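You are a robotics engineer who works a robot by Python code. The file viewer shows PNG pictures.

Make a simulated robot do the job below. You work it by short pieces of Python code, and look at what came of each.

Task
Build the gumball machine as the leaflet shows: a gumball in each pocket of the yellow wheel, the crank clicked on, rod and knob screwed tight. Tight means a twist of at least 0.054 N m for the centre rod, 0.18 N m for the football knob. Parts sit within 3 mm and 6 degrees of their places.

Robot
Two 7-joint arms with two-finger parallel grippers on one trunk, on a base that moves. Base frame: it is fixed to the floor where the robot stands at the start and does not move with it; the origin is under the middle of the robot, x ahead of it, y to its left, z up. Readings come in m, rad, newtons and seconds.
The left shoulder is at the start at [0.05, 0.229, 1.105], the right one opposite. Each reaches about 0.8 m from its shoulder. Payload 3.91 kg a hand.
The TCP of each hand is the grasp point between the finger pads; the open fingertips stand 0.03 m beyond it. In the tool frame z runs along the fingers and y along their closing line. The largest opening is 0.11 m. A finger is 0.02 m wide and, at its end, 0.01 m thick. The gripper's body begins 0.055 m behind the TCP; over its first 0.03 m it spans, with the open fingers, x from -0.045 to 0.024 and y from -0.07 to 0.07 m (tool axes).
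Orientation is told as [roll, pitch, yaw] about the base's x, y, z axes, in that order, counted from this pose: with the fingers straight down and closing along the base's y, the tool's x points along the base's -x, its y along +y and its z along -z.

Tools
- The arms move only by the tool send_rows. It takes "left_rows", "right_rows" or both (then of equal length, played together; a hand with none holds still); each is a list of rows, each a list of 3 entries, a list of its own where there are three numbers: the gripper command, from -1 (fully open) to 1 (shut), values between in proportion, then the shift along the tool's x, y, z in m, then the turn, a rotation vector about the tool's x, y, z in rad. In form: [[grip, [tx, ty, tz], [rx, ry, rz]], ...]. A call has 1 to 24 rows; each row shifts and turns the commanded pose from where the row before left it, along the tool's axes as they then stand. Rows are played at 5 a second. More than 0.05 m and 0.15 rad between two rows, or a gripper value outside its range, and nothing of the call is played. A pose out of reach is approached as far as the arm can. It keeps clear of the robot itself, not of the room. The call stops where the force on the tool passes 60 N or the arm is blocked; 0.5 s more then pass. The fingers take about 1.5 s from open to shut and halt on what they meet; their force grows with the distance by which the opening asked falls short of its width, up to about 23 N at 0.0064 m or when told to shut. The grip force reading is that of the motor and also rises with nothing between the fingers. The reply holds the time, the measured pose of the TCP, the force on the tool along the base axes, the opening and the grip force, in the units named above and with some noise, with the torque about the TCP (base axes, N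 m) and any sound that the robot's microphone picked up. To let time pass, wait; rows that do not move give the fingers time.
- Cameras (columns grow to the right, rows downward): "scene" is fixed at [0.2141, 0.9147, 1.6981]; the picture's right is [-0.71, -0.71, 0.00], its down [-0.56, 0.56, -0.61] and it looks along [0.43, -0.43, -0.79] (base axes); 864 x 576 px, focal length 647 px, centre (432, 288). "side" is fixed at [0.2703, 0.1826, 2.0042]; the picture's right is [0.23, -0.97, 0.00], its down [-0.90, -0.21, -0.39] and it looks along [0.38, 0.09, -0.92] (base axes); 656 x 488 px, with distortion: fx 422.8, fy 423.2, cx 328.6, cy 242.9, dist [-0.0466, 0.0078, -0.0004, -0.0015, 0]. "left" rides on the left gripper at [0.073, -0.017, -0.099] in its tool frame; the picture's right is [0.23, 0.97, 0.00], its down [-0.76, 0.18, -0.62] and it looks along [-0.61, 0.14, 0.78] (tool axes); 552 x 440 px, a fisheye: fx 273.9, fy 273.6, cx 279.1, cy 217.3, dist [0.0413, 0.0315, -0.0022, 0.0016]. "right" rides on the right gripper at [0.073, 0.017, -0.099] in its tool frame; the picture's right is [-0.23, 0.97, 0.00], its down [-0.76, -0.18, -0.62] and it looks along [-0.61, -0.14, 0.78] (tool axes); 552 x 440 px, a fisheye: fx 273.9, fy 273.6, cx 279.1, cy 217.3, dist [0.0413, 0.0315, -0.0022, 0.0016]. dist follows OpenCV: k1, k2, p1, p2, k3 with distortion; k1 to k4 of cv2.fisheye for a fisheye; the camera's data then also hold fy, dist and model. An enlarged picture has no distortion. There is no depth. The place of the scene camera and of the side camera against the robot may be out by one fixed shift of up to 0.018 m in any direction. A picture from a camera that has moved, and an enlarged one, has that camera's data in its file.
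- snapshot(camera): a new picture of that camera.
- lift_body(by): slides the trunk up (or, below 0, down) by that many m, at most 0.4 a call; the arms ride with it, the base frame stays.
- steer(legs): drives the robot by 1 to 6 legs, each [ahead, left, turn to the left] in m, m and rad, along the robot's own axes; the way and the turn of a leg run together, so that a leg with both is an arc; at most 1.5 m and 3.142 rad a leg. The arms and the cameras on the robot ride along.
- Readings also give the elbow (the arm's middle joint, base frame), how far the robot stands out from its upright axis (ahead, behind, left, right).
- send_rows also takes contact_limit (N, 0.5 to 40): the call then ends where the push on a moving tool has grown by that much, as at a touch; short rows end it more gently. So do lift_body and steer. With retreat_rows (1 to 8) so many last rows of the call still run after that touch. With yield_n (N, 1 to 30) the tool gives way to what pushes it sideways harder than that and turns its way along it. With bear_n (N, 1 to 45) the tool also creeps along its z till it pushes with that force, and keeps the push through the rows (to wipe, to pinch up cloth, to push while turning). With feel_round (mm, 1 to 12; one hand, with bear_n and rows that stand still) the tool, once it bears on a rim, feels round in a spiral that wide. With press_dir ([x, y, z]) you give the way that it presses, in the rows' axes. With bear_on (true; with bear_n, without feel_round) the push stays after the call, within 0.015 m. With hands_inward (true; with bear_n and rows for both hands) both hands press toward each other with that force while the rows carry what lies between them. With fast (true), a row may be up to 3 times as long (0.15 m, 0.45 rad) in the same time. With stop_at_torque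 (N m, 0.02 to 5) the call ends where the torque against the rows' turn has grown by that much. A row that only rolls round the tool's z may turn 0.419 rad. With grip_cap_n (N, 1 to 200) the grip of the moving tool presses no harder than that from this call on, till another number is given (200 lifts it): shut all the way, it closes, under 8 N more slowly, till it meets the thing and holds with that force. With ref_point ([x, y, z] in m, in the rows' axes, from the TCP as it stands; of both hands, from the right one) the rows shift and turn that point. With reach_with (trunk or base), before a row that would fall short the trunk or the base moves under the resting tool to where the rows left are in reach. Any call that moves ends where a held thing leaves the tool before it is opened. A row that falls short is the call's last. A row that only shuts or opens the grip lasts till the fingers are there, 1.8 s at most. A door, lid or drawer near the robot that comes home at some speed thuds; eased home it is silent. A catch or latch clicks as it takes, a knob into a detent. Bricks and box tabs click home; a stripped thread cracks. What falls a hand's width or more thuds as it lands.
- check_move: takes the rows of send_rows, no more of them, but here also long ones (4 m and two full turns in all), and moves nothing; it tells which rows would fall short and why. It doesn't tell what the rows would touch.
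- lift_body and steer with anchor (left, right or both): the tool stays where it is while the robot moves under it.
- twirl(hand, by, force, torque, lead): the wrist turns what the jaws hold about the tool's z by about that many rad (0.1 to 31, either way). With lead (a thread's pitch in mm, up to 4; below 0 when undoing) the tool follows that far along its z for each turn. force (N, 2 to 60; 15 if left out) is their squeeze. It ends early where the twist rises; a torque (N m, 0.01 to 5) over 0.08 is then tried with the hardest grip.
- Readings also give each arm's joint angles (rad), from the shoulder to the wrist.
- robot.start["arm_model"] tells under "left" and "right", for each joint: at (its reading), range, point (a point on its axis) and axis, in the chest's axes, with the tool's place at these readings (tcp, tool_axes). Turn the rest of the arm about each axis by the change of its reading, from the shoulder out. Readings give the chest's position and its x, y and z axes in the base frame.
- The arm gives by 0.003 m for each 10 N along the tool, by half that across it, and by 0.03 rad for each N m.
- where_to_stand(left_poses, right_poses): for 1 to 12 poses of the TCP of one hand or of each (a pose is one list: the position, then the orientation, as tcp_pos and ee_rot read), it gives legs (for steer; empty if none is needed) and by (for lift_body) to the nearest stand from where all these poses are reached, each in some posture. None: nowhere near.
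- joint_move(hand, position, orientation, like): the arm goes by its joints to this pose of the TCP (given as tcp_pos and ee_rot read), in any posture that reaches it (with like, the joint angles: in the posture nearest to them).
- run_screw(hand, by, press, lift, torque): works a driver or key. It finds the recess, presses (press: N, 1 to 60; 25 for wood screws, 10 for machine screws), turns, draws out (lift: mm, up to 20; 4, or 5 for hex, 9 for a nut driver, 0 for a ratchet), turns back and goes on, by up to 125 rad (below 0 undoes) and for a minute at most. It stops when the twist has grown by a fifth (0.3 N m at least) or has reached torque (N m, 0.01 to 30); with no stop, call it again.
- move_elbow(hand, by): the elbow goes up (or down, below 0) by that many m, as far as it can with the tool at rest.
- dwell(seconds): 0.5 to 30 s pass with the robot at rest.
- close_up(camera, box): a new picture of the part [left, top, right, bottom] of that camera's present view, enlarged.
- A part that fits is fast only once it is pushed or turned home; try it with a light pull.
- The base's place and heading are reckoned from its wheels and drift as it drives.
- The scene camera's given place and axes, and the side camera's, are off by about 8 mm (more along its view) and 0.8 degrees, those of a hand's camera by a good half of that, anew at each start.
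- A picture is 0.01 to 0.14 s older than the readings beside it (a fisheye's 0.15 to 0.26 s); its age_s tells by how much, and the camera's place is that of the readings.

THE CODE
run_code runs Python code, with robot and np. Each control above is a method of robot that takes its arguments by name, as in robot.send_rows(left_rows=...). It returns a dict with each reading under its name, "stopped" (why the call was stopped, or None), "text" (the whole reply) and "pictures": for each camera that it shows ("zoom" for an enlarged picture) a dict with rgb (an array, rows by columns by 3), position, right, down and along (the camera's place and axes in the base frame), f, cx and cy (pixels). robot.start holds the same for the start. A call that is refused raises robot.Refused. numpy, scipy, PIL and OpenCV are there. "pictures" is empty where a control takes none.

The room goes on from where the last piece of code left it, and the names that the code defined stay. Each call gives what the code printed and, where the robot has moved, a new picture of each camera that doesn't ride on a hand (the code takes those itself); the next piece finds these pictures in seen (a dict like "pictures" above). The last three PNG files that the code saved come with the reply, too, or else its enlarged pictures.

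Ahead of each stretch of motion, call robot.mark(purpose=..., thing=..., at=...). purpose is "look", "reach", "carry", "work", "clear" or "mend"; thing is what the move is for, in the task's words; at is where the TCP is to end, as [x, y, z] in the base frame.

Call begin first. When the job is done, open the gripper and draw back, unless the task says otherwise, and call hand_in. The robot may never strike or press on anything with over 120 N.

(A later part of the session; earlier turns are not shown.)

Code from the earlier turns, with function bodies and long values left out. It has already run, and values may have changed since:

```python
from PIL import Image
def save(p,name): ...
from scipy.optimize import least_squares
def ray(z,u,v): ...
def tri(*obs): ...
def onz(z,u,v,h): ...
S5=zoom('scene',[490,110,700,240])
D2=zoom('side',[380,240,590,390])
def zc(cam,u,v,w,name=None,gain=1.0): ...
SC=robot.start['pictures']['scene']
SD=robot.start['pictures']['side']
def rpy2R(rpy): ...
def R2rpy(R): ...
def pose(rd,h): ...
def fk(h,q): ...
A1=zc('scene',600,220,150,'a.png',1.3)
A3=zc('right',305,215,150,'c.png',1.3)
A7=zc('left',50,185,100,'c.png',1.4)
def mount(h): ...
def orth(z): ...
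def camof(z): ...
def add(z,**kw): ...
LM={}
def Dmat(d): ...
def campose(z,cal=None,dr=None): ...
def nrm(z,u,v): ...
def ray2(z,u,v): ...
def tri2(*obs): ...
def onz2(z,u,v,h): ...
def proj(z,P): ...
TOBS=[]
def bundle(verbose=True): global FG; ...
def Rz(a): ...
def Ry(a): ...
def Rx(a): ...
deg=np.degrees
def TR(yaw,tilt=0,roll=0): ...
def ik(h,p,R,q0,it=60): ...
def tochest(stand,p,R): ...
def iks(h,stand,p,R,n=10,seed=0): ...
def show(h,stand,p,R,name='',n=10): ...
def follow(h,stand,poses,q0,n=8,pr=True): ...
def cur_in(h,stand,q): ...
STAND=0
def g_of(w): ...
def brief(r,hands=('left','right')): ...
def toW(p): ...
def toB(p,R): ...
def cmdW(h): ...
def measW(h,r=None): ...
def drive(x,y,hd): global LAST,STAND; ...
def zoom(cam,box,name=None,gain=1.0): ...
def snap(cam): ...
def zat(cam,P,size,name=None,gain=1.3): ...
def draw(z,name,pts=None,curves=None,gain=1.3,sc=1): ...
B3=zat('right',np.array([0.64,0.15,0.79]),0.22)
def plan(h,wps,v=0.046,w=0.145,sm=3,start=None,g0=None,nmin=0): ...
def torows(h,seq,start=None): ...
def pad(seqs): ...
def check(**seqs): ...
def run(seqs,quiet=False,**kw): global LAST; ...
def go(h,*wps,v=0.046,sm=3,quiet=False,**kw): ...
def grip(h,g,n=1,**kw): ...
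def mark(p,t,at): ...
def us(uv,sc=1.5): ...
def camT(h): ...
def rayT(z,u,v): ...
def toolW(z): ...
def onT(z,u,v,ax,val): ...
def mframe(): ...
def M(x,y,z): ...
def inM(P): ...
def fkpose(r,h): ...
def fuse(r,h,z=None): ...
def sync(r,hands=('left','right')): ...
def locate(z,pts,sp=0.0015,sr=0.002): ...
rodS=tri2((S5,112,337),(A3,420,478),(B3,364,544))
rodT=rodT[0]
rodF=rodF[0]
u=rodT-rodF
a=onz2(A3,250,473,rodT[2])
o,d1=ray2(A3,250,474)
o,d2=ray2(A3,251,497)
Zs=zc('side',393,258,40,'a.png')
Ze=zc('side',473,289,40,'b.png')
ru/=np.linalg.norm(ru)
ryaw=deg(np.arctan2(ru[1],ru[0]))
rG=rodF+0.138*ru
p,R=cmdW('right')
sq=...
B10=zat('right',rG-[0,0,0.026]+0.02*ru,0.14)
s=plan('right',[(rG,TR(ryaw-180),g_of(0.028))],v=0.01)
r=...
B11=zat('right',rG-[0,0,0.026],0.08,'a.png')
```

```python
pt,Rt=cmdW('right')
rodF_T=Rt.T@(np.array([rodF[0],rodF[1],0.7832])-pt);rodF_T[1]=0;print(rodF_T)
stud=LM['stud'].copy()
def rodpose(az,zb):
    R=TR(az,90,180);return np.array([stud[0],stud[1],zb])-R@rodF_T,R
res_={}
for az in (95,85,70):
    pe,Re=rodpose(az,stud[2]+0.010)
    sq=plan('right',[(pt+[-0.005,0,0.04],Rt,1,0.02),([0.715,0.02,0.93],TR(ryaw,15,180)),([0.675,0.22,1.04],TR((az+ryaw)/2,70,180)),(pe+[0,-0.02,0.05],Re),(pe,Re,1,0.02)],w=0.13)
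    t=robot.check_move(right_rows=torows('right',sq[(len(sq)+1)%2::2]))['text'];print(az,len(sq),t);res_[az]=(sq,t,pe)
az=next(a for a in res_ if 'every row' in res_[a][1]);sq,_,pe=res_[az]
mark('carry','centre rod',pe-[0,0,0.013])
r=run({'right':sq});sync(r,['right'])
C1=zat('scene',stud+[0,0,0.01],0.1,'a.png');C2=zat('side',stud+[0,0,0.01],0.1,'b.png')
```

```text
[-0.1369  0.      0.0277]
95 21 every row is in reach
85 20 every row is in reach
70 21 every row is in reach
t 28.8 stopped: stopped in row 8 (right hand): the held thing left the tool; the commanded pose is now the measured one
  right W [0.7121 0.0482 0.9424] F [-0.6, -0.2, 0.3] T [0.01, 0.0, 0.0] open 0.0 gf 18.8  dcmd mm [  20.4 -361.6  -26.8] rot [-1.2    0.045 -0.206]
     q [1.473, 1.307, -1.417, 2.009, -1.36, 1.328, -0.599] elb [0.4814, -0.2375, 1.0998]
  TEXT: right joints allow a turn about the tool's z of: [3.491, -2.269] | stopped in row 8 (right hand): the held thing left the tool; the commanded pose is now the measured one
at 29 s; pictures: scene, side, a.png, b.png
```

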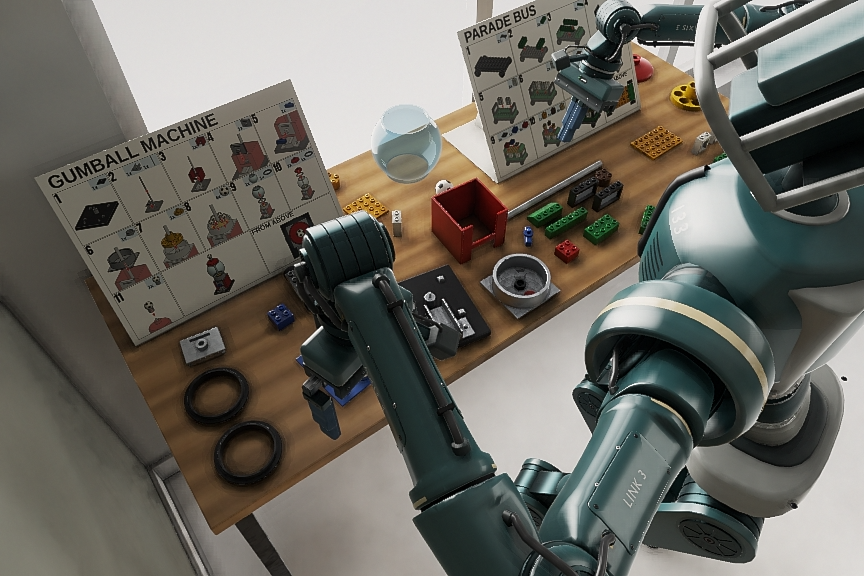

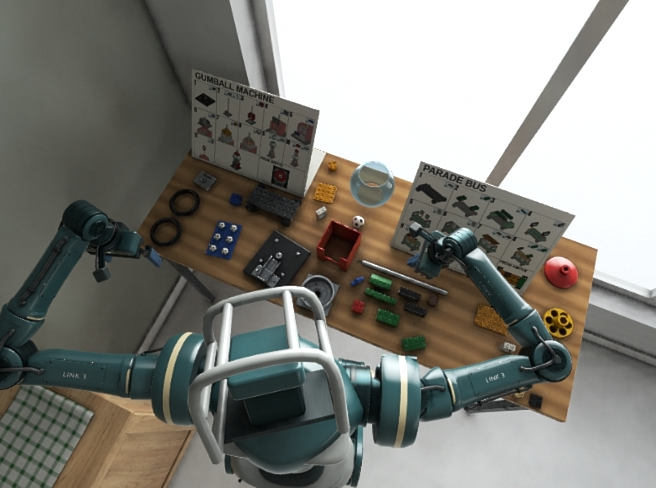

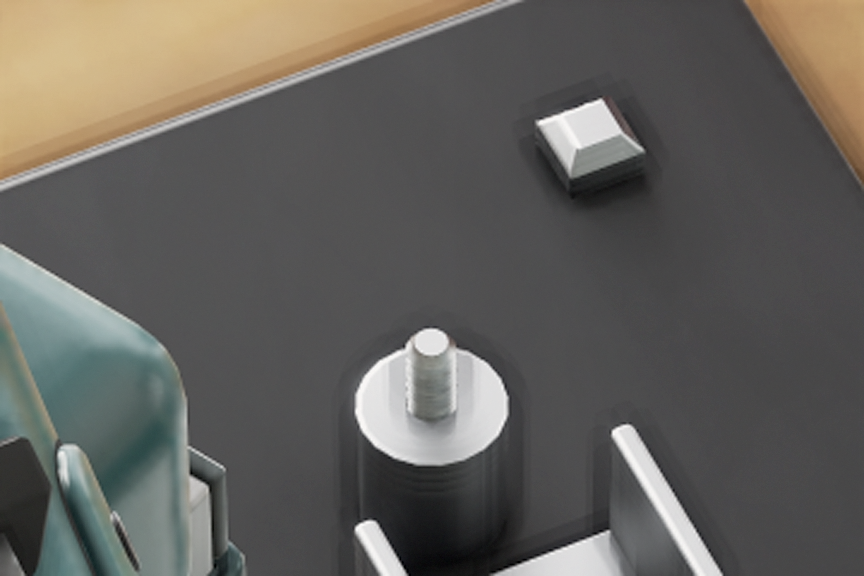

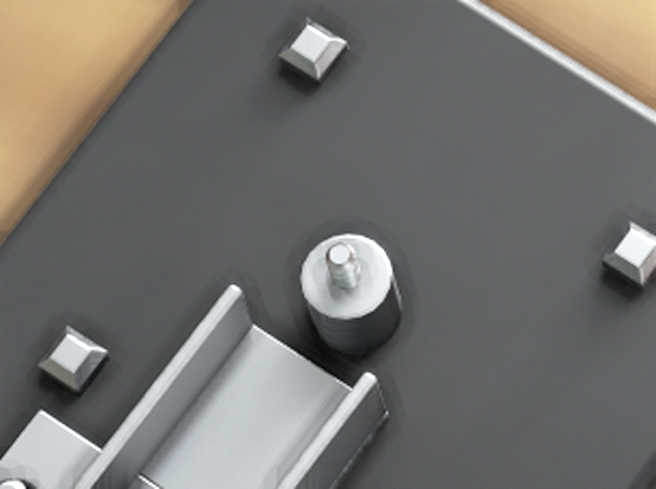

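```python
E1=zat('scene',np.array([0.71,0.06,0.79]),0.36);draw(E1,'a.png',LM)
E2=zat('side',np.array([0.70,0.06,0.79]),0.40);draw(E2,'b.png',LM,sc=1.3)
E3=snap('right');draw(E3,'c.png',None,sc=1.6)
```

```text
at 29 s; pictures: a.png, b.png, c.png
```

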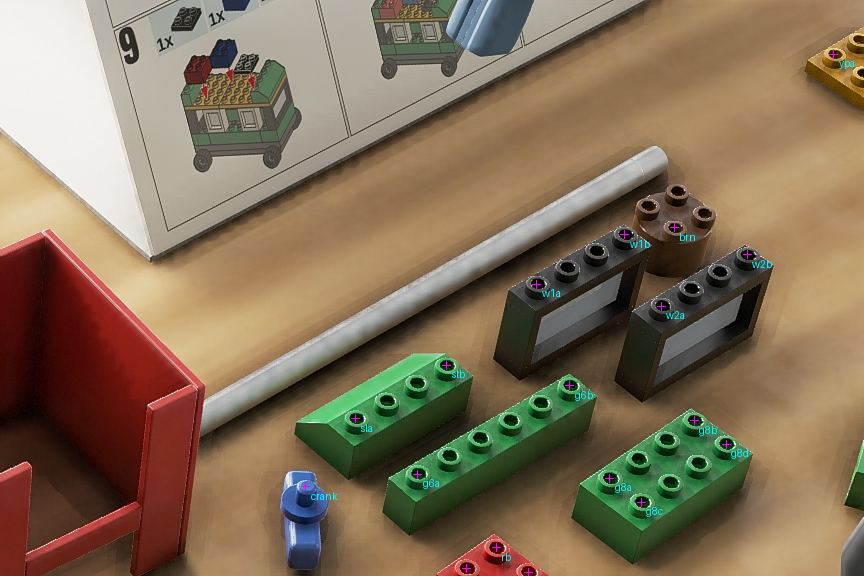

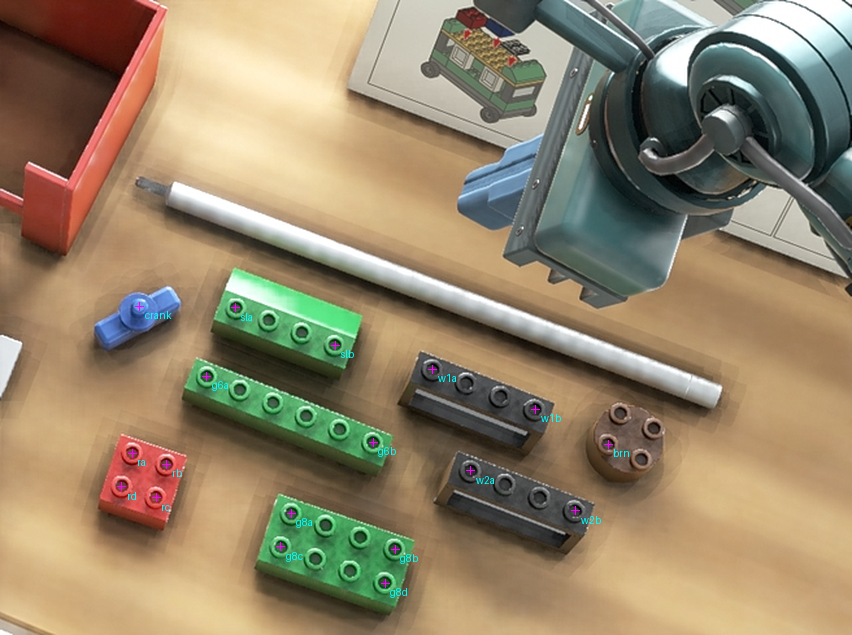

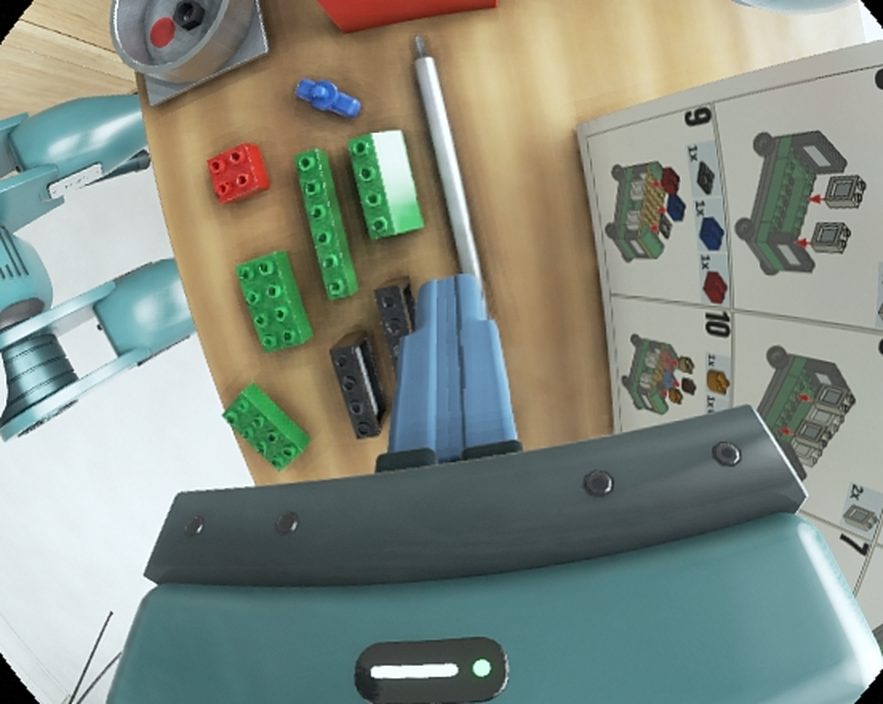

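```python
E2b=zat('side',np.array([0.70,0.06,0.79]),0.40);print(np.abs(E2b['rgb'].astype(int)-E2['rgb']).mean())
a=onz2(E2b,*us((138,182),1.3),0.7832);b=onz2(E2b,*us((718,396),1.3),0.7832);print(a,b,np.linalg.norm(a-b))
print(tri2((E2b,*us((718,396),1.3)),(E1,661,158)),tri2((E2b,*us((138,182),1.3)),(E3,*us((419,37),1.6))))
uu=(a-b)/np.linalg.norm(a-b);nn=np.cross([0,0,1],uu)
for n,P in {'slope corner':onz2(E2b,*us((362,315),1.3),0.781),'slope c2':onz2(E2b,*us((234,268),1.3),0.781),'w1 corner':onz2(E2b,*us((420,352),1.3),LM['w1a'][2]-0.0045)}.items(): print(n,(P-b)@uu,(P-b)@nn)
draw(E2b,'b.png',{'a':a,'b':b},sc=1.3)
print(LM['g8a'][2],LM['w1a'][2],LM['ypa'][2])
print('brick foot',tri2((A1,406,433),(A3,414,162)),tri2((A1,241,541),(A3,514,156)))
```

```text
0.8812461552529636
[0.7375 0.2043 0.7832] [ 0.696  -0.0778  0.7832] 0.2851125728782485
(array([ 0.6947, -0.0777,  0.7843]), [0.0009, 0.0009]) (array([0.7372, 0.2046, 0.7856]), [0.0007, 0.0007])
slope corner 0.1649099995655163 0.022779632481670396
slope c2 0.2282784641898298 0.023055903659507996
w1 corner 0.1358412338461353 0.04152745509398037
0.7996753682551856 0.8187825294875671 0.7868974262367575
brick foot (array([0.5683, 0.1156, 0.7796]), [0.0002, 0.0002]) (array([0.5926, 0.1657, 0.7504]), [0.0023, 0.0023])
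at 29 s; pictures: b.png
```

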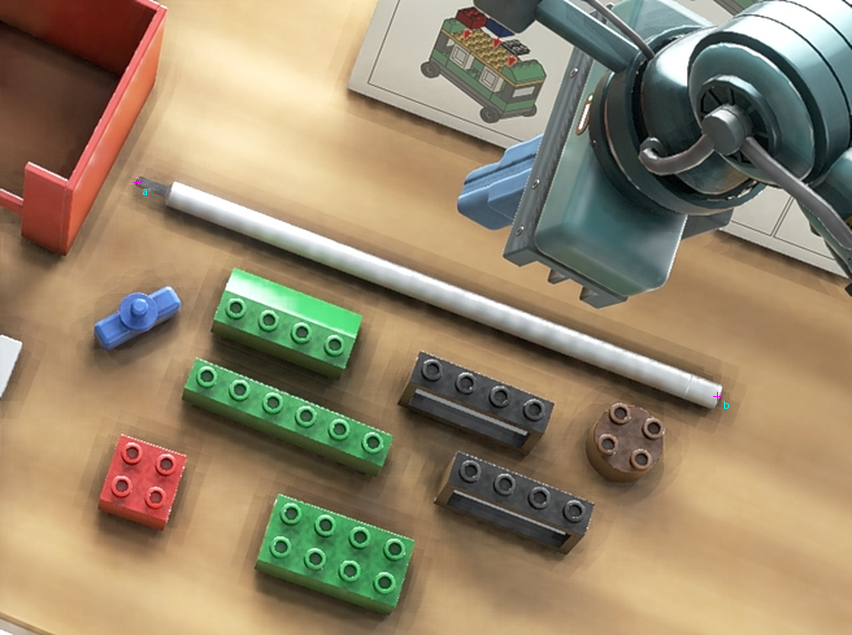

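```python
rodF=b.copy();ru=uu.copy();ryaw=deg(np.arctan2(ru[1],ru[0]))
rG=rodF+0.139*ru;rG[2]=0.807;Rg=TR(ryaw,0,180)
mark('mend','centre rod',rG)
r=go('right',(rG+[0,0,0.06],Rg,g_of(0.028)),(rG+[0,0,0.02],Rg,g_of(0.028),0.02),quiet=True);sync(r,['right'])
B12=zat('right',rG-[0,0,0.024],0.10);draw(B12,'a.png',LM,[np.linspace(a,b,200)],sc=1.5)
brief(r,['right'])
```

```text
t 30.6 stopped: None
  right W [0.7144 0.0599 0.8282] F [-0.3, -0.2, -0.5] T [0.0, 0.03, -0.04] open 0.0284 gf 0.1  dcmd mm [ 0.1 -0.2 -0.2] rot [-0.    -0.001 -0.001]
     q [1.398, 1.052, -1.639, 1.941, -1.733, 1.398, -0.377] elb [0.5425, -0.1925, 1.0717]
  TEXT: right joints allow a turn about the tool's z of: [3.316, -2.618]
at 31 s; pictures: scene, side, a.png
```

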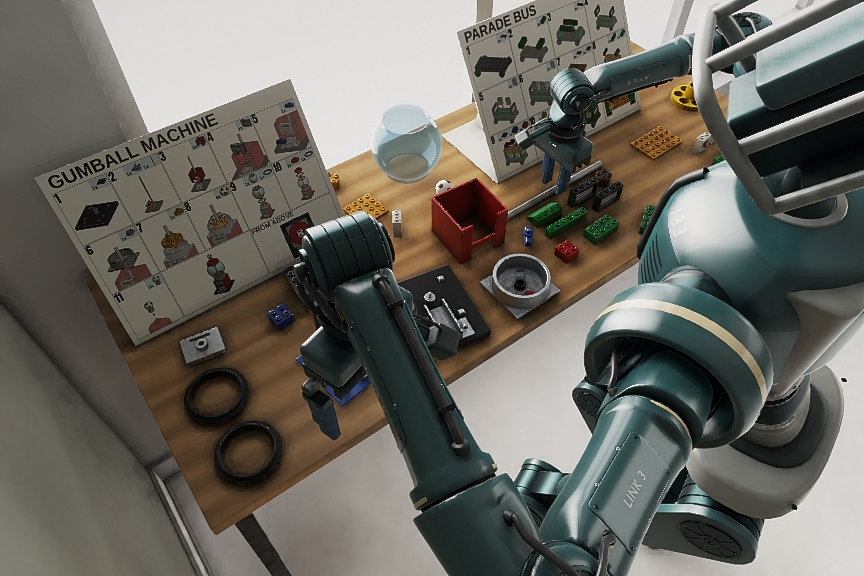

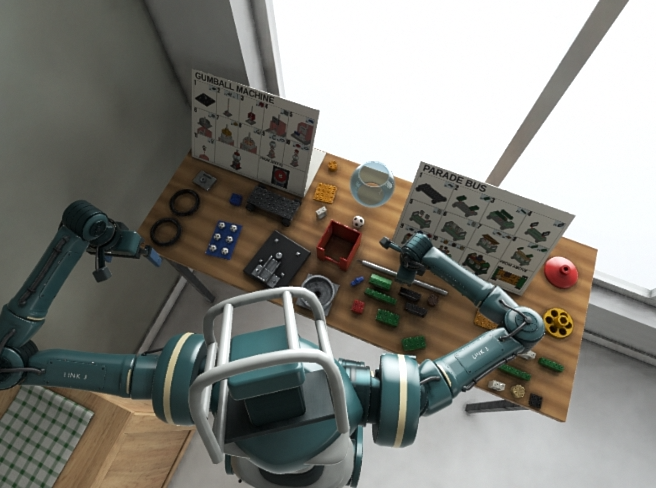

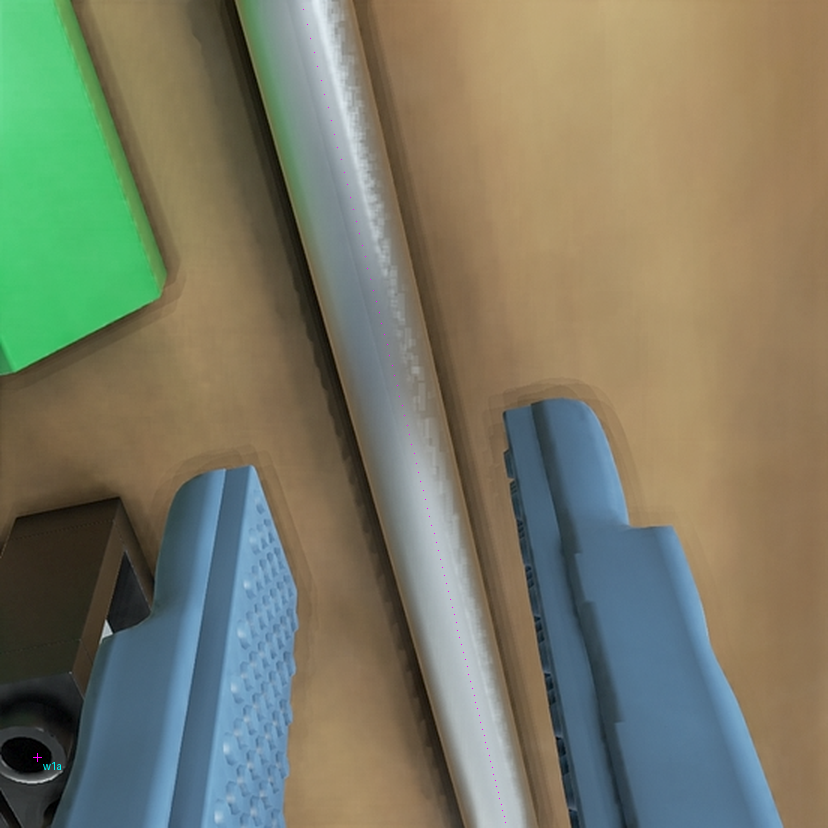

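```python
add(B12,w1a=us((28,756)))
tg=rG+0.0009*nn
r=go('right',(tg+[0,0,0.004],Rg,g_of(0.026),0.005),(tg-[0,0,0.005],Rg,g_of(0.026),0.002),sm=1,contact_limit=4)
print(cmdW('right')[0])
```

```text
t 32.2 stopped: stopped in row 6 (right hand): the force on the tool changed by as much as was asked; the commanded pose now lies on the row's line, as far along as the tool got
  right W [0.7167 0.0578 0.8114] F [-0.6, 0.5, 0.4] T [0.03, 0.01, 0.02] open 0.0262 gf 0.0  dcmd mm [ 1.4 -2.   9.4] rot [ 0.     0.    -0.002]
     q [1.361, 1.042, -1.651, 1.911, -1.761, 1.363, -0.387] elb [0.5477, -0.191, 1.0669]
  TEXT: right joints allow a turn about the tool's z of: [3.316, -2.618] | stopped in row 6 (right hand): the force on the tool changed by as much as was asked; the commanded pose now lies on the row's line, as far along as the tool got
[0.7167 0.058  0.8111]
at 32 s; pictures: scene, side
```

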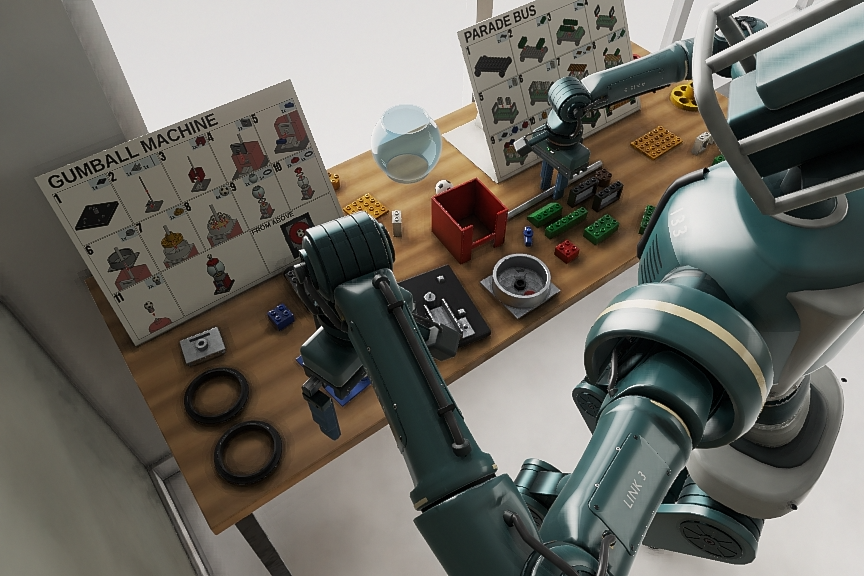

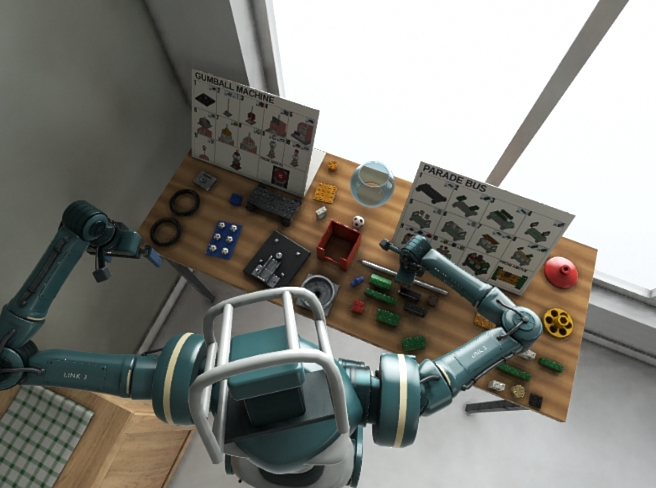

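```python
pt,Rt=cmdW('right')
def fingers(p,R,op):
    C=[]
    for s in(-1,1):
        c=np.array([[.0096,s*op/2,-.02],[.0096,s*op/2,.03],[-.0096,s*op/2,.03],[-.0096,s*op/2,-.02]])
        for i in range(3): C.append(p+np.linspace(c[i],c[i+1],60)@R.T)
    return C
F1=zat('scene',pt-[0,0,0.02],0.09);draw(F1,'a.png',None,fingers(pt,Rt,0.0262)+[np.linspace(a,b,400)],gain=1.8)
F2=zat('right',pt-[0,0,0.026],0.07);draw(F2,'b.png',None,fingers(*toolW(F2),0.0262)+[np.linspace(a,b,400)],sc=1.5,gain=1.8)
draw(B11,'c.png',None,fingers(*toolW(B11),0.0115),sc=1.5,gain=1.8)
```

```text
at 32 s; pictures: a.png, b.png, c.png
```

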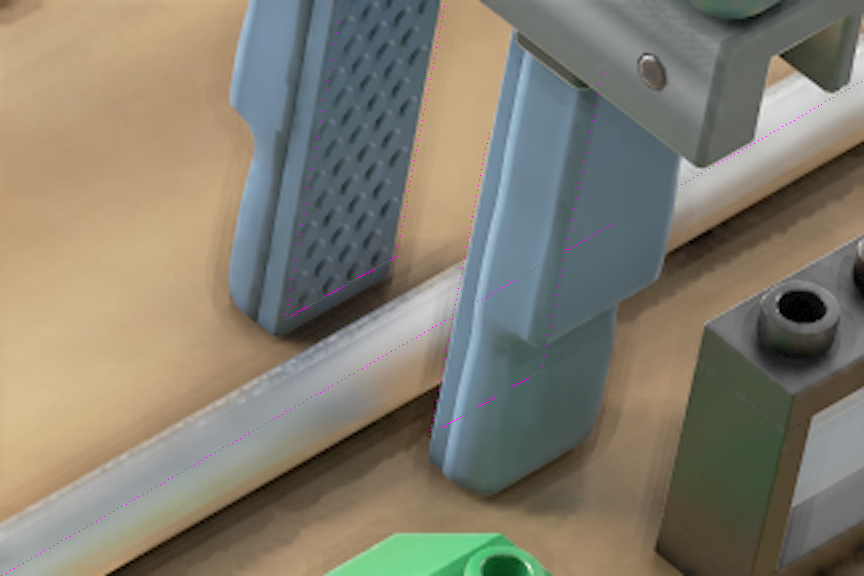

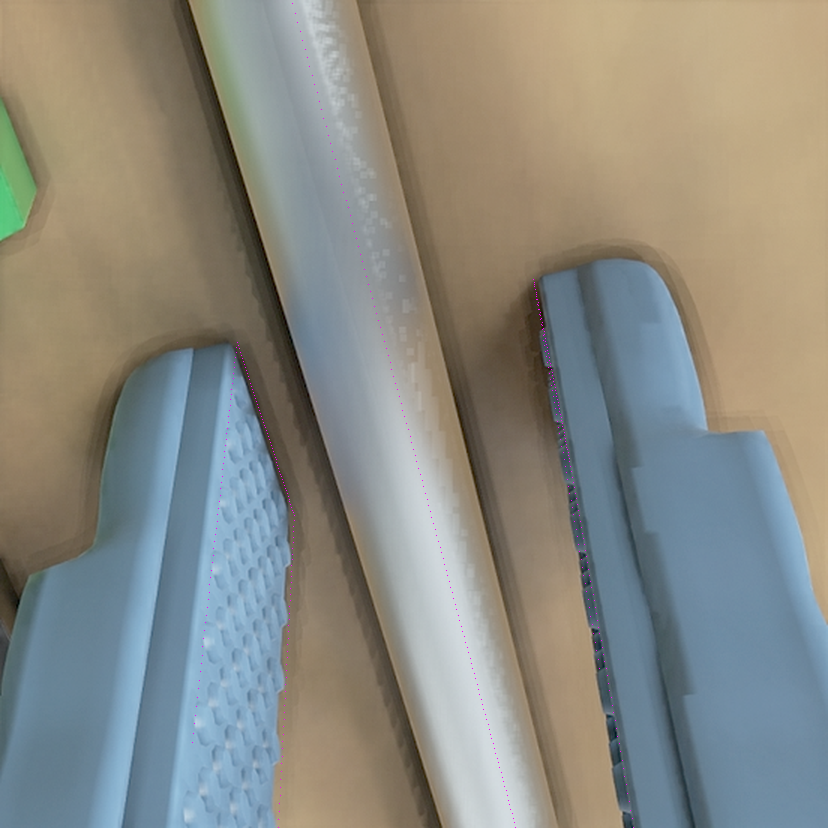

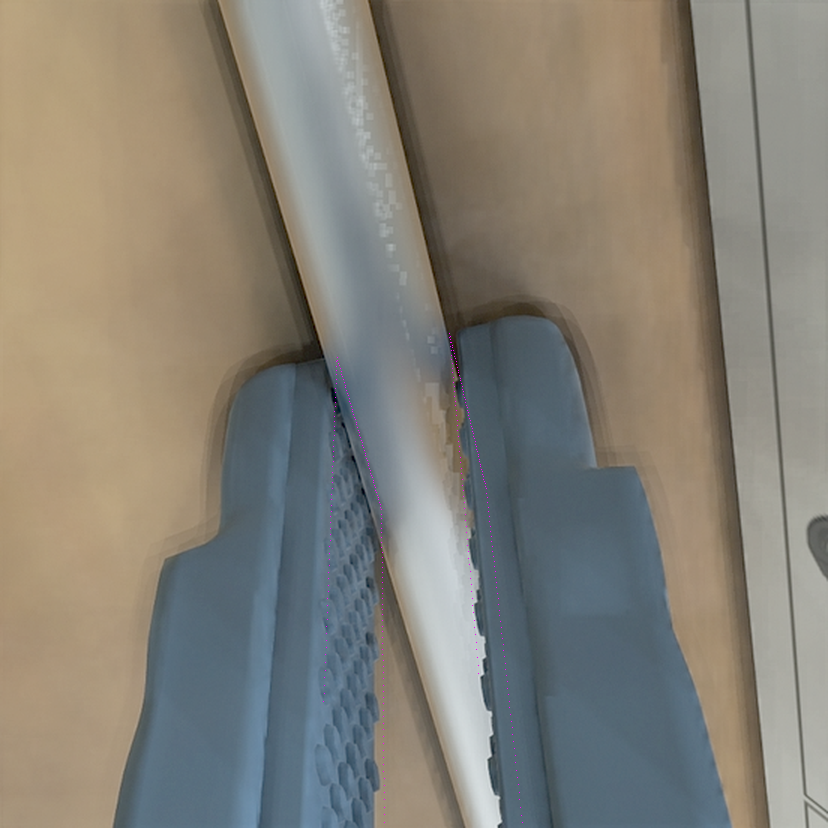

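```python
TOBS.append((F1,(277,337),toB(pt+Rt@np.array([0.0096,0.0131,0.0298]),Rt)[0],STAND))
print(proj(F1,pt+Rt@np.array([0.0096,0.0131,0.0298])))
p,R=cmdW('right');p0=p-[0,0,0.0008]+0.0012*nn
r=run({'right':[(*toB(p0,R),g_of(0.026)),(*toB(p0,R),1.0)]})
F3=zat('right',pt-[0,0,0.026],0.07)
s=plan('right',[(p0+[0,0,0.016],R,1)],v=0.005);s+=[s[-1]]*4
r=run({'right':s});sync(r,['right'])
F4=zat('right',cmdW('right')[0]-[0,0,0.026],0.07)
draw(F3,'a.png',None,fingers(*toolW(F3),0.0115),gain=1.8);draw(F4,'b.png',None,fingers(*toolW(F4),0.0115),gain=1.8)
F5=zat('scene',np.array([0.715,0.06,0.80]),0.30);draw(F5,'c.png',None,[np.linspace(a,b,200)+[0,0,0.015]])
```

```text
[[285.0313 317.8045]]
t 33.1 stopped: None
  right W [0.7153 0.0576 0.811 ] F [-0.4, 0.2, 2.0] T [0.03, 0.04, 0.03] open 0.0112 gf 23.0  dcmd mm [-0.2 -0.6  0.6] rot [ 0. -0. -0.]
     q [1.361, 1.04, -1.651, 1.916, -1.763, 1.363, -0.382] elb [0.5477, -0.191, 1.0669]
  TEXT: right joints allow a turn about the tool's z of: [3.316, -2.618]
t 35.2 stopped: None
  right W [0.7164 0.0586 0.8259] F [0.0, 0.3, -1.0] T [-0.03, -0.01, 0.0] open 0.0111 gf 22.5  dcmd mm [ 0.9  0.4 -0.5] rot [ 0. -0. -0.]
     q [1.386, 1.051, -1.632, 1.93, -1.738, 1.396, -0.384] elb [0.5445, -0.1963, 1.0707]
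  TEXT: right joints allow a turn about the tool's z of: [3.316, -2.618]
at 35 s; pictures: scene, side, a.png, b.png, c.png
```

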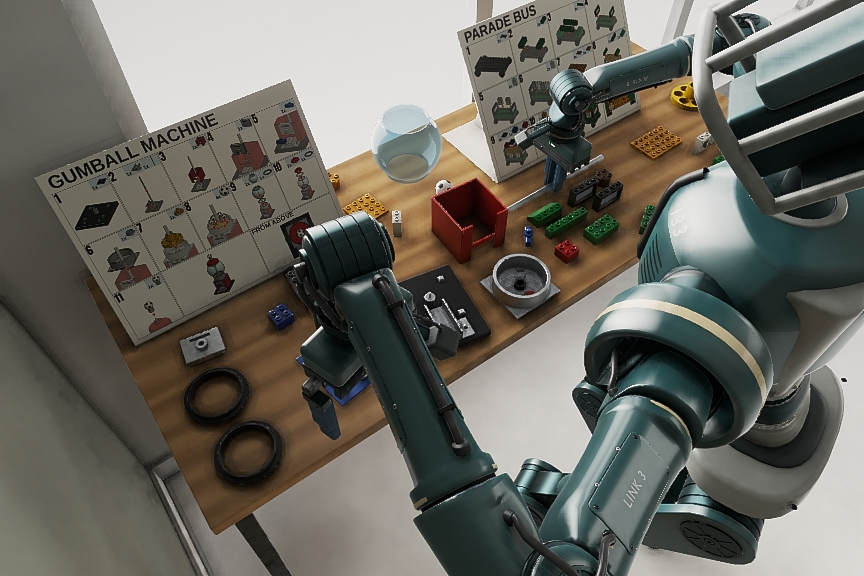

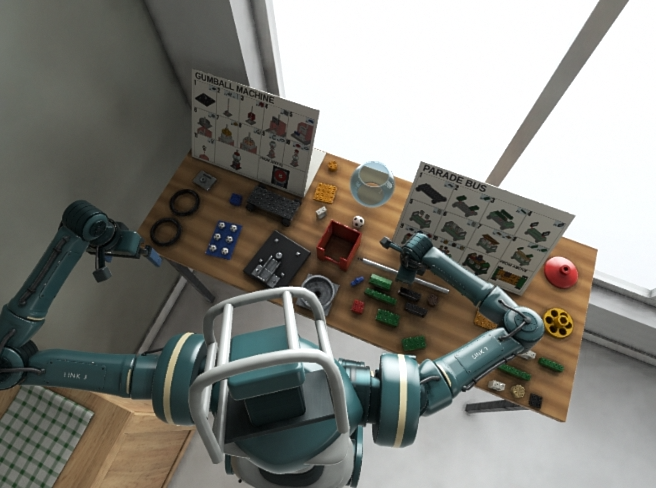

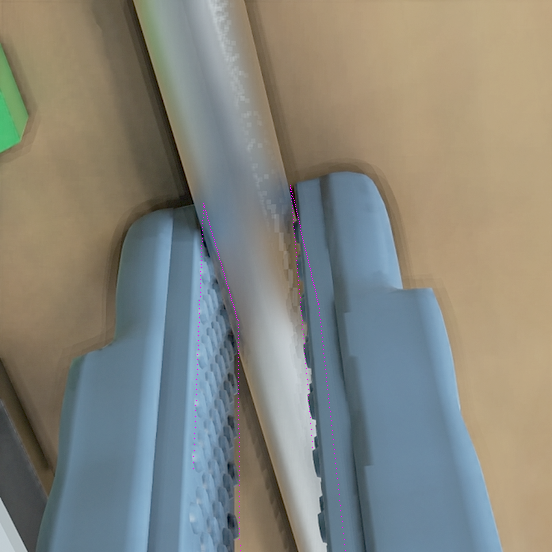

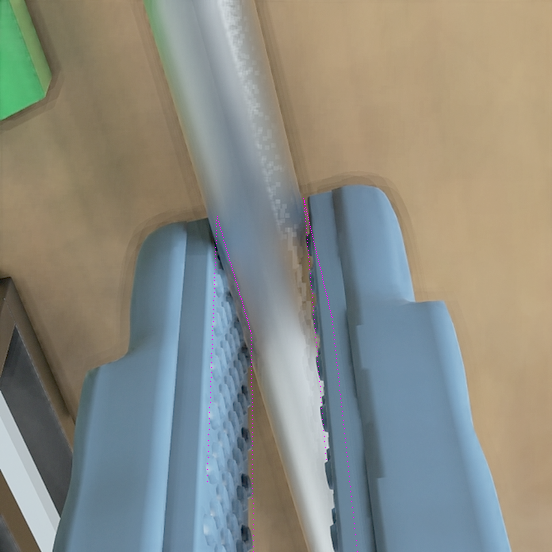

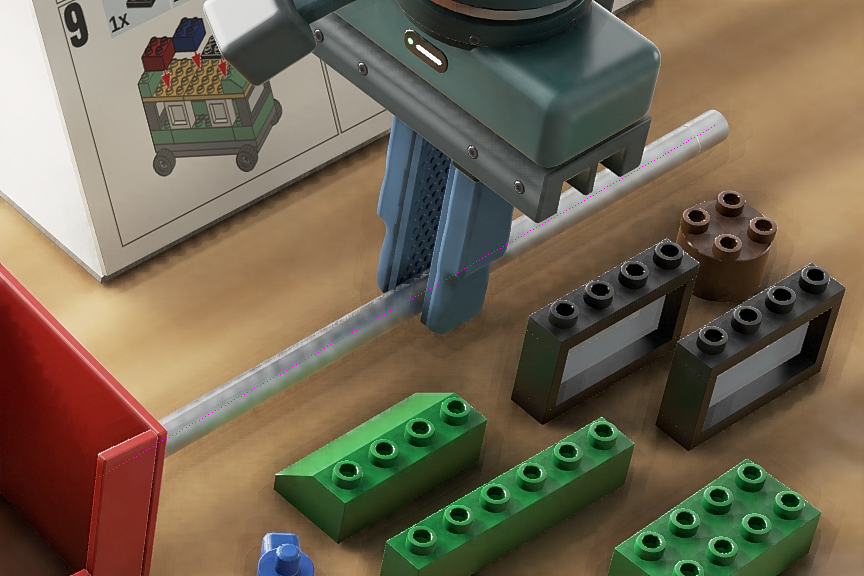

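```python
from scipy.ndimage import map_coordinates,gaussian_filter
def rod_in_tool(z,x0=None,xs=np.linspace(0.016,0.075,30),rad_=0.006,name=None):
    "fit a cylinder roughly along tool x to the silhouette edges in a hand picture: returns y0,dy/dx,z0,dz/dx"
    pc,Rc=camT(z['cam']);im=gaussian_filter(z['rgb'].astype(float),(0.8,0.8,0))
    def edges(x):
        out=[]
        for s in(-1,1):
            P=np.stack([xs,x[0]+x[1]*xs,x[2]+x[3]*xs],1);ax=np.array([1,x[1],x[3]]);ax/=np.linalg.norm(ax)
            v=P-pc;v-=np.outer(v@ax,ax);d=np.linalg.norm(v,axis=1,keepdims=True);v/=d;n=np.cross(ax,v)
            Q=P+s*n*rad_*np.sqrt(1-(rad_/d)**2)-v*rad_**2/d;X=(Q-pc)@Rc
            out.append(np.stack([z['cx']+z['f']*X[:,0]/X[:,2],z['cy']+z['f']*X[:,1]/X[:,2]],1))
        return np.vstack(out)
    x=np.array(x0 if x0 is not None else [0,0,0.024,0.]);
    for W in(10,4):
        E=edges(x);t=np.arange(-W,W+.01,.25);pts=[]
        for u_,v_ in E:
            pr=np.stack([map_coordinates(im[...,c],[np.full_like(t,v_),u_+t],order=1,mode='nearest') for c in range(3)],1)
            g=np.linalg.norm(np.gradient(pr,axis=0),axis=1);pts.append([u_+t[g.argmax()],v_])
        pts=np.array(pts);ok=(pts[:,1]>2)&(pts[:,1]<im.shape[0]-2)
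        def res(x):
            E=edges(x);n=len(xs);o=[]
            for k in(0,1):
                e=E[k*n:(k+1)*n];p=pts[k*n:(k+1)*n];d=e[-1]-e[0];d/=np.linalg.norm(d);o.append(((p-e[0])@[-d[1],d[0]])*ok[k*n:(k+1)*n])
            return np.concatenate(o)
        s=least_squares(res,x,x_scale=[.001,.02,.001,.02],loss='soft_l1',f_scale=0.3);x=s.x
    return x,float(np.median(np.abs(s.fun)))
for z in (B11,F3,F4): print(rod_in_tool(z,xs=np.linspace(0.013,0.036,24)))
G0=zoom('right',[170,20,390,240]);print(rod_in_tool(G0))
p,R=cmdW('right')
r=run({'right':plan('right',[([0.735,0.045,0.872],TR(ryaw,14,180),1,0.01)],w=0.06)});sync(r,['right'])
G1=zoom('right',[170,20,390,240]);print(rod_in_tool(G1))
Image.fromarray(np.hstack([G0['rgb'],G1['rgb']])).save('a.png')
```

```text
(array([-0.0003,  0.0008,  0.0269,  0.006 ]), 0.3298426352970981)
(array([-0.0005,  0.0061,  0.0277, -0.0364]), 0.2347475903203249)
(array([-0.0004,  0.0041,  0.0277, -0.03  ]), 0.24549071525975566)
(array([-0.0015, -0.029 ,  0.0341,  0.1711]), 0.7401515847275448)
t 37.6 stopped: None
  right W [0.7353 0.0449 0.8725] F [0.0, -0.5, -1.4] T [-0.03, 0.0, 0.03] open 0.0111 gf 23.0  dcmd mm [ 0.3 -0.1  0.5] rot [ 0.002  0.003 -0.002]
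     q [1.398, 1.19, -1.517, 1.895, -1.527, 1.286, -0.6] elb [0.5081, -0.2204, 1.0803]
  TEXT: right joints allow a turn about the tool's z of: [3.491, -2.269]
(array([ 0.0005, -0.0332,  0.0225,  0.1868]), 0.5333648862985452)
at 38 s; pictures: scene, side, a.png
```

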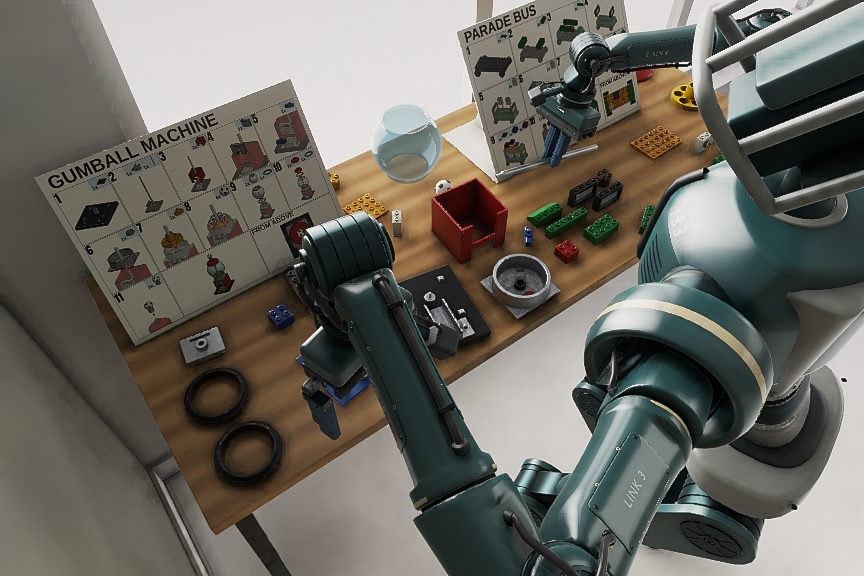

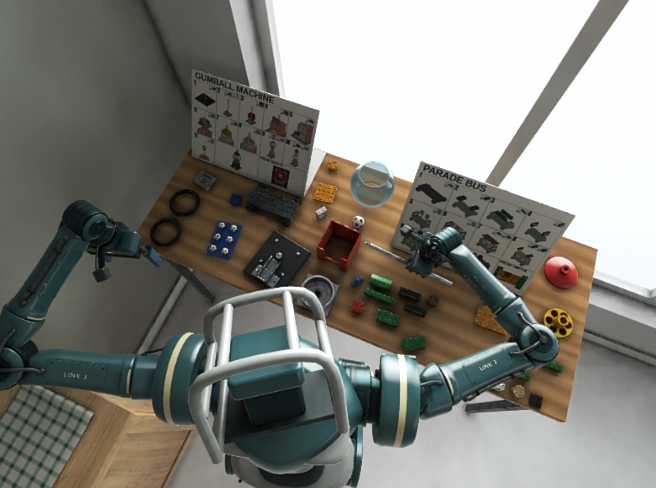

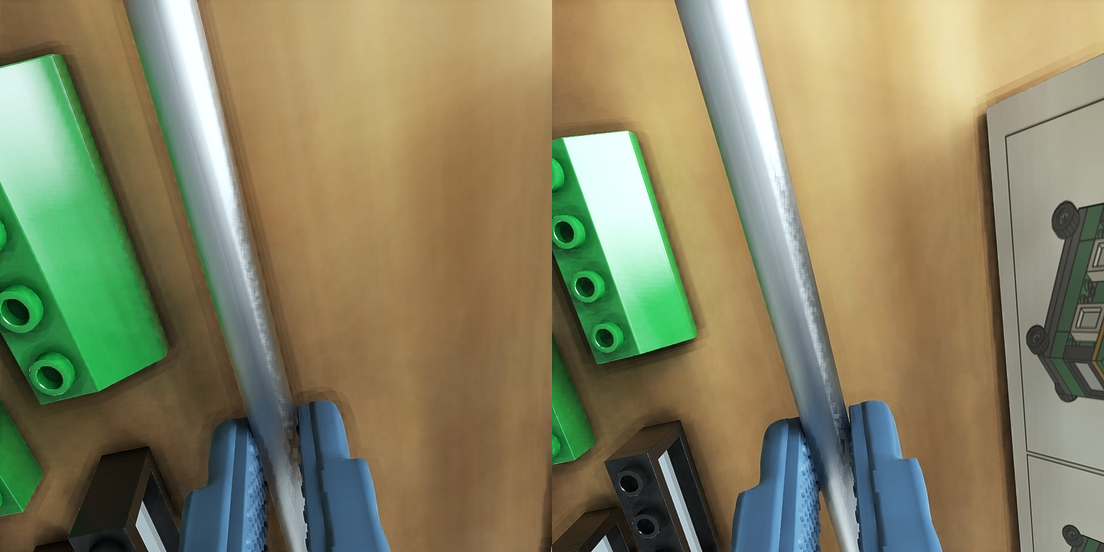

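```python
rodF_T=np.array([-0.139,0,0.0245])
r=run({'right':plan('right',[([0.735,0.07,0.97],TR(ryaw+5,48,180),1,0.015)],w=0.07)});sync(r,['right'])
G2=zoom('right',[170,20,390,240])
Image.fromarray(np.hstack([G0['rgb'],G2['rgb']])).save('a.png')
pt,Rt=cmdW('right');ln=pt+np.linspace(rodF_T,rodF_T+[0.287,0,0],200)@Rt.T
F6=zat('scene',pt,0.36);draw(F6,'b.png',None,[ln])
```

```text
t 40.5 stopped: None
  right W [0.7337 0.0704 0.9701] F [1.3, 0.5, -1.4] T [0.02, -0.02, -0.03] open 0.0111 gf 23.0  dcmd mm [-1.3  0.4  0.1] rot [-0.003  0.     0.004]
     q [1.328, 1.344, -1.307, 1.859, -0.929, 1.103, -1.025] elb [0.4705, -0.2402, 1.0854]
  TEXT: right joints allow a turn about the tool's z of: [4.014, -1.92]
at 41 s; pictures: scene, side, a.png, b.png
```

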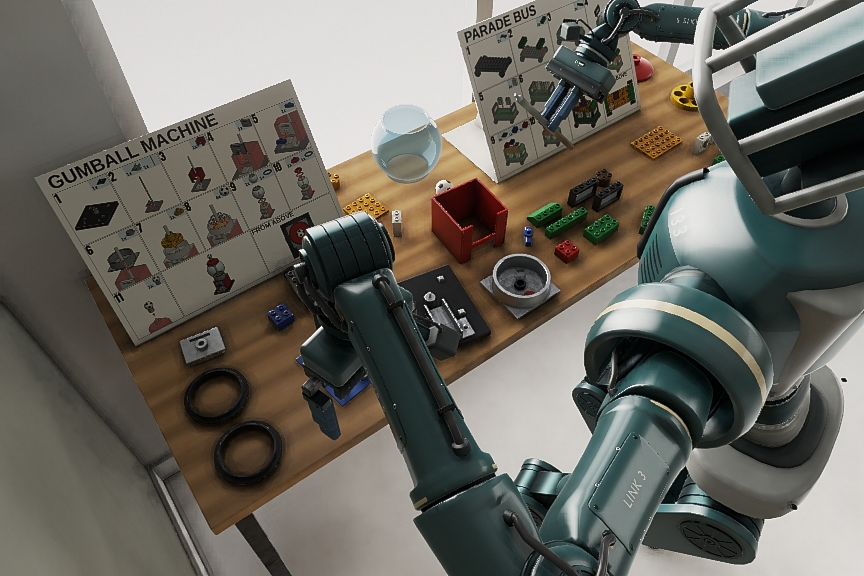

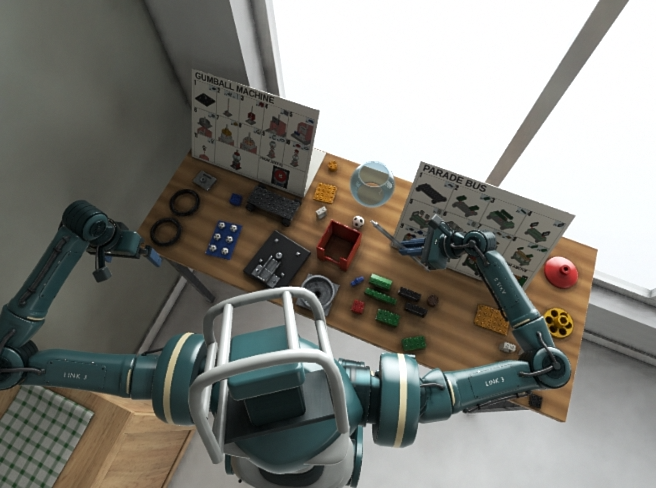

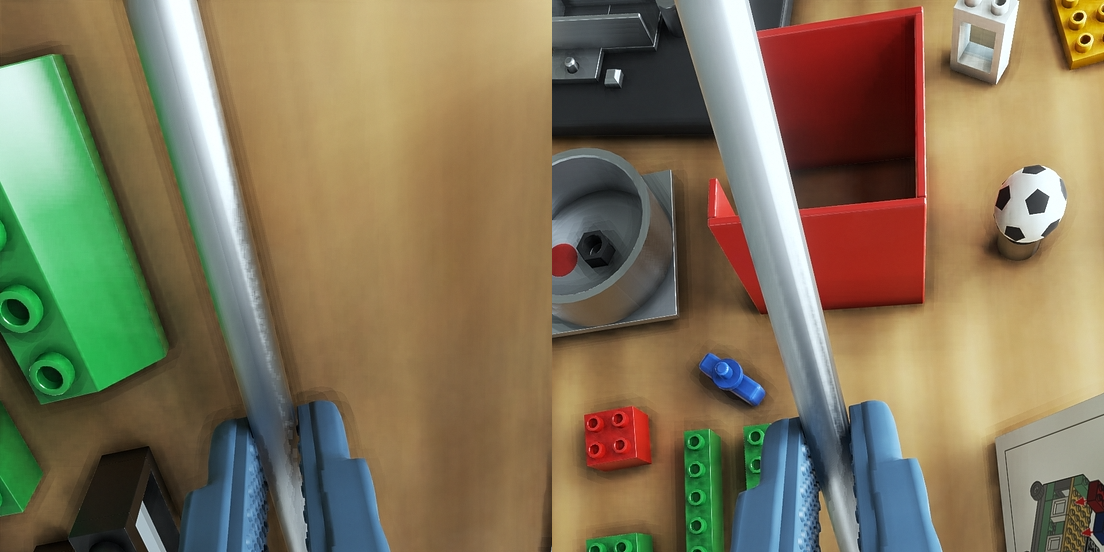

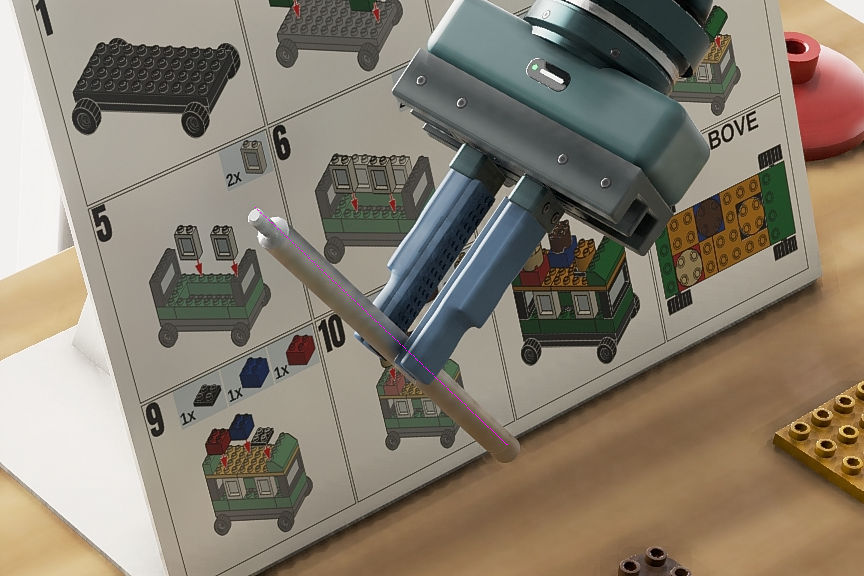

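```python
az=95
pe,Re=rodpose(az,stud[2]+0.013)
mark('carry','centre rod',pe-[0,0,0.016])
sq=plan('right',[([0.69,0.17,1.035],TR(92,76,180),1,0.02),([0.682,0.32,1.03],Re,1,0.022),(pe+[0,-0.01,0.025],Re,1,0.02),(pe,Re,1,0.012)],w=0.07,sm=4);print(len(sq))
r=run({'right':sq});sync(r,['right'])
pt,Rt=cmdW('right');ln=pt+np.linspace(rodF_T,rodF_T+[0.287,0,0],300)@Rt.T
C1=zat('scene',stud+[0,0,0.01],0.08,'a.png');C2=zat('side',stud+[0,0,0.01],0.08,'b.png')
C3=zat('scene',stud+[0,0,0.15],0.34);draw(C3,'c.png',None,[ln])
```

```text
24
t 45.8 stopped: None
  right W [0.6899 0.4126 0.9729] F [-0.1, -0.5, -1.1] T [-0.02, 0.0, -0.02] open 0.0111 gf 22.7  dcmd mm [ 0.5 -0.3 -1.5] rot [ 0.     0.001 -0.001]
     q [1.033, 0.539, -1.316, 1.756, -0.565, 0.37, -1.452] elb [0.599, -0.0658, 0.968]
  TEXT: right joints allow a turn about the tool's z of: [5.76, -1.92]
at 46 s; pictures: scene, side, a.png, b.png, c.png
```

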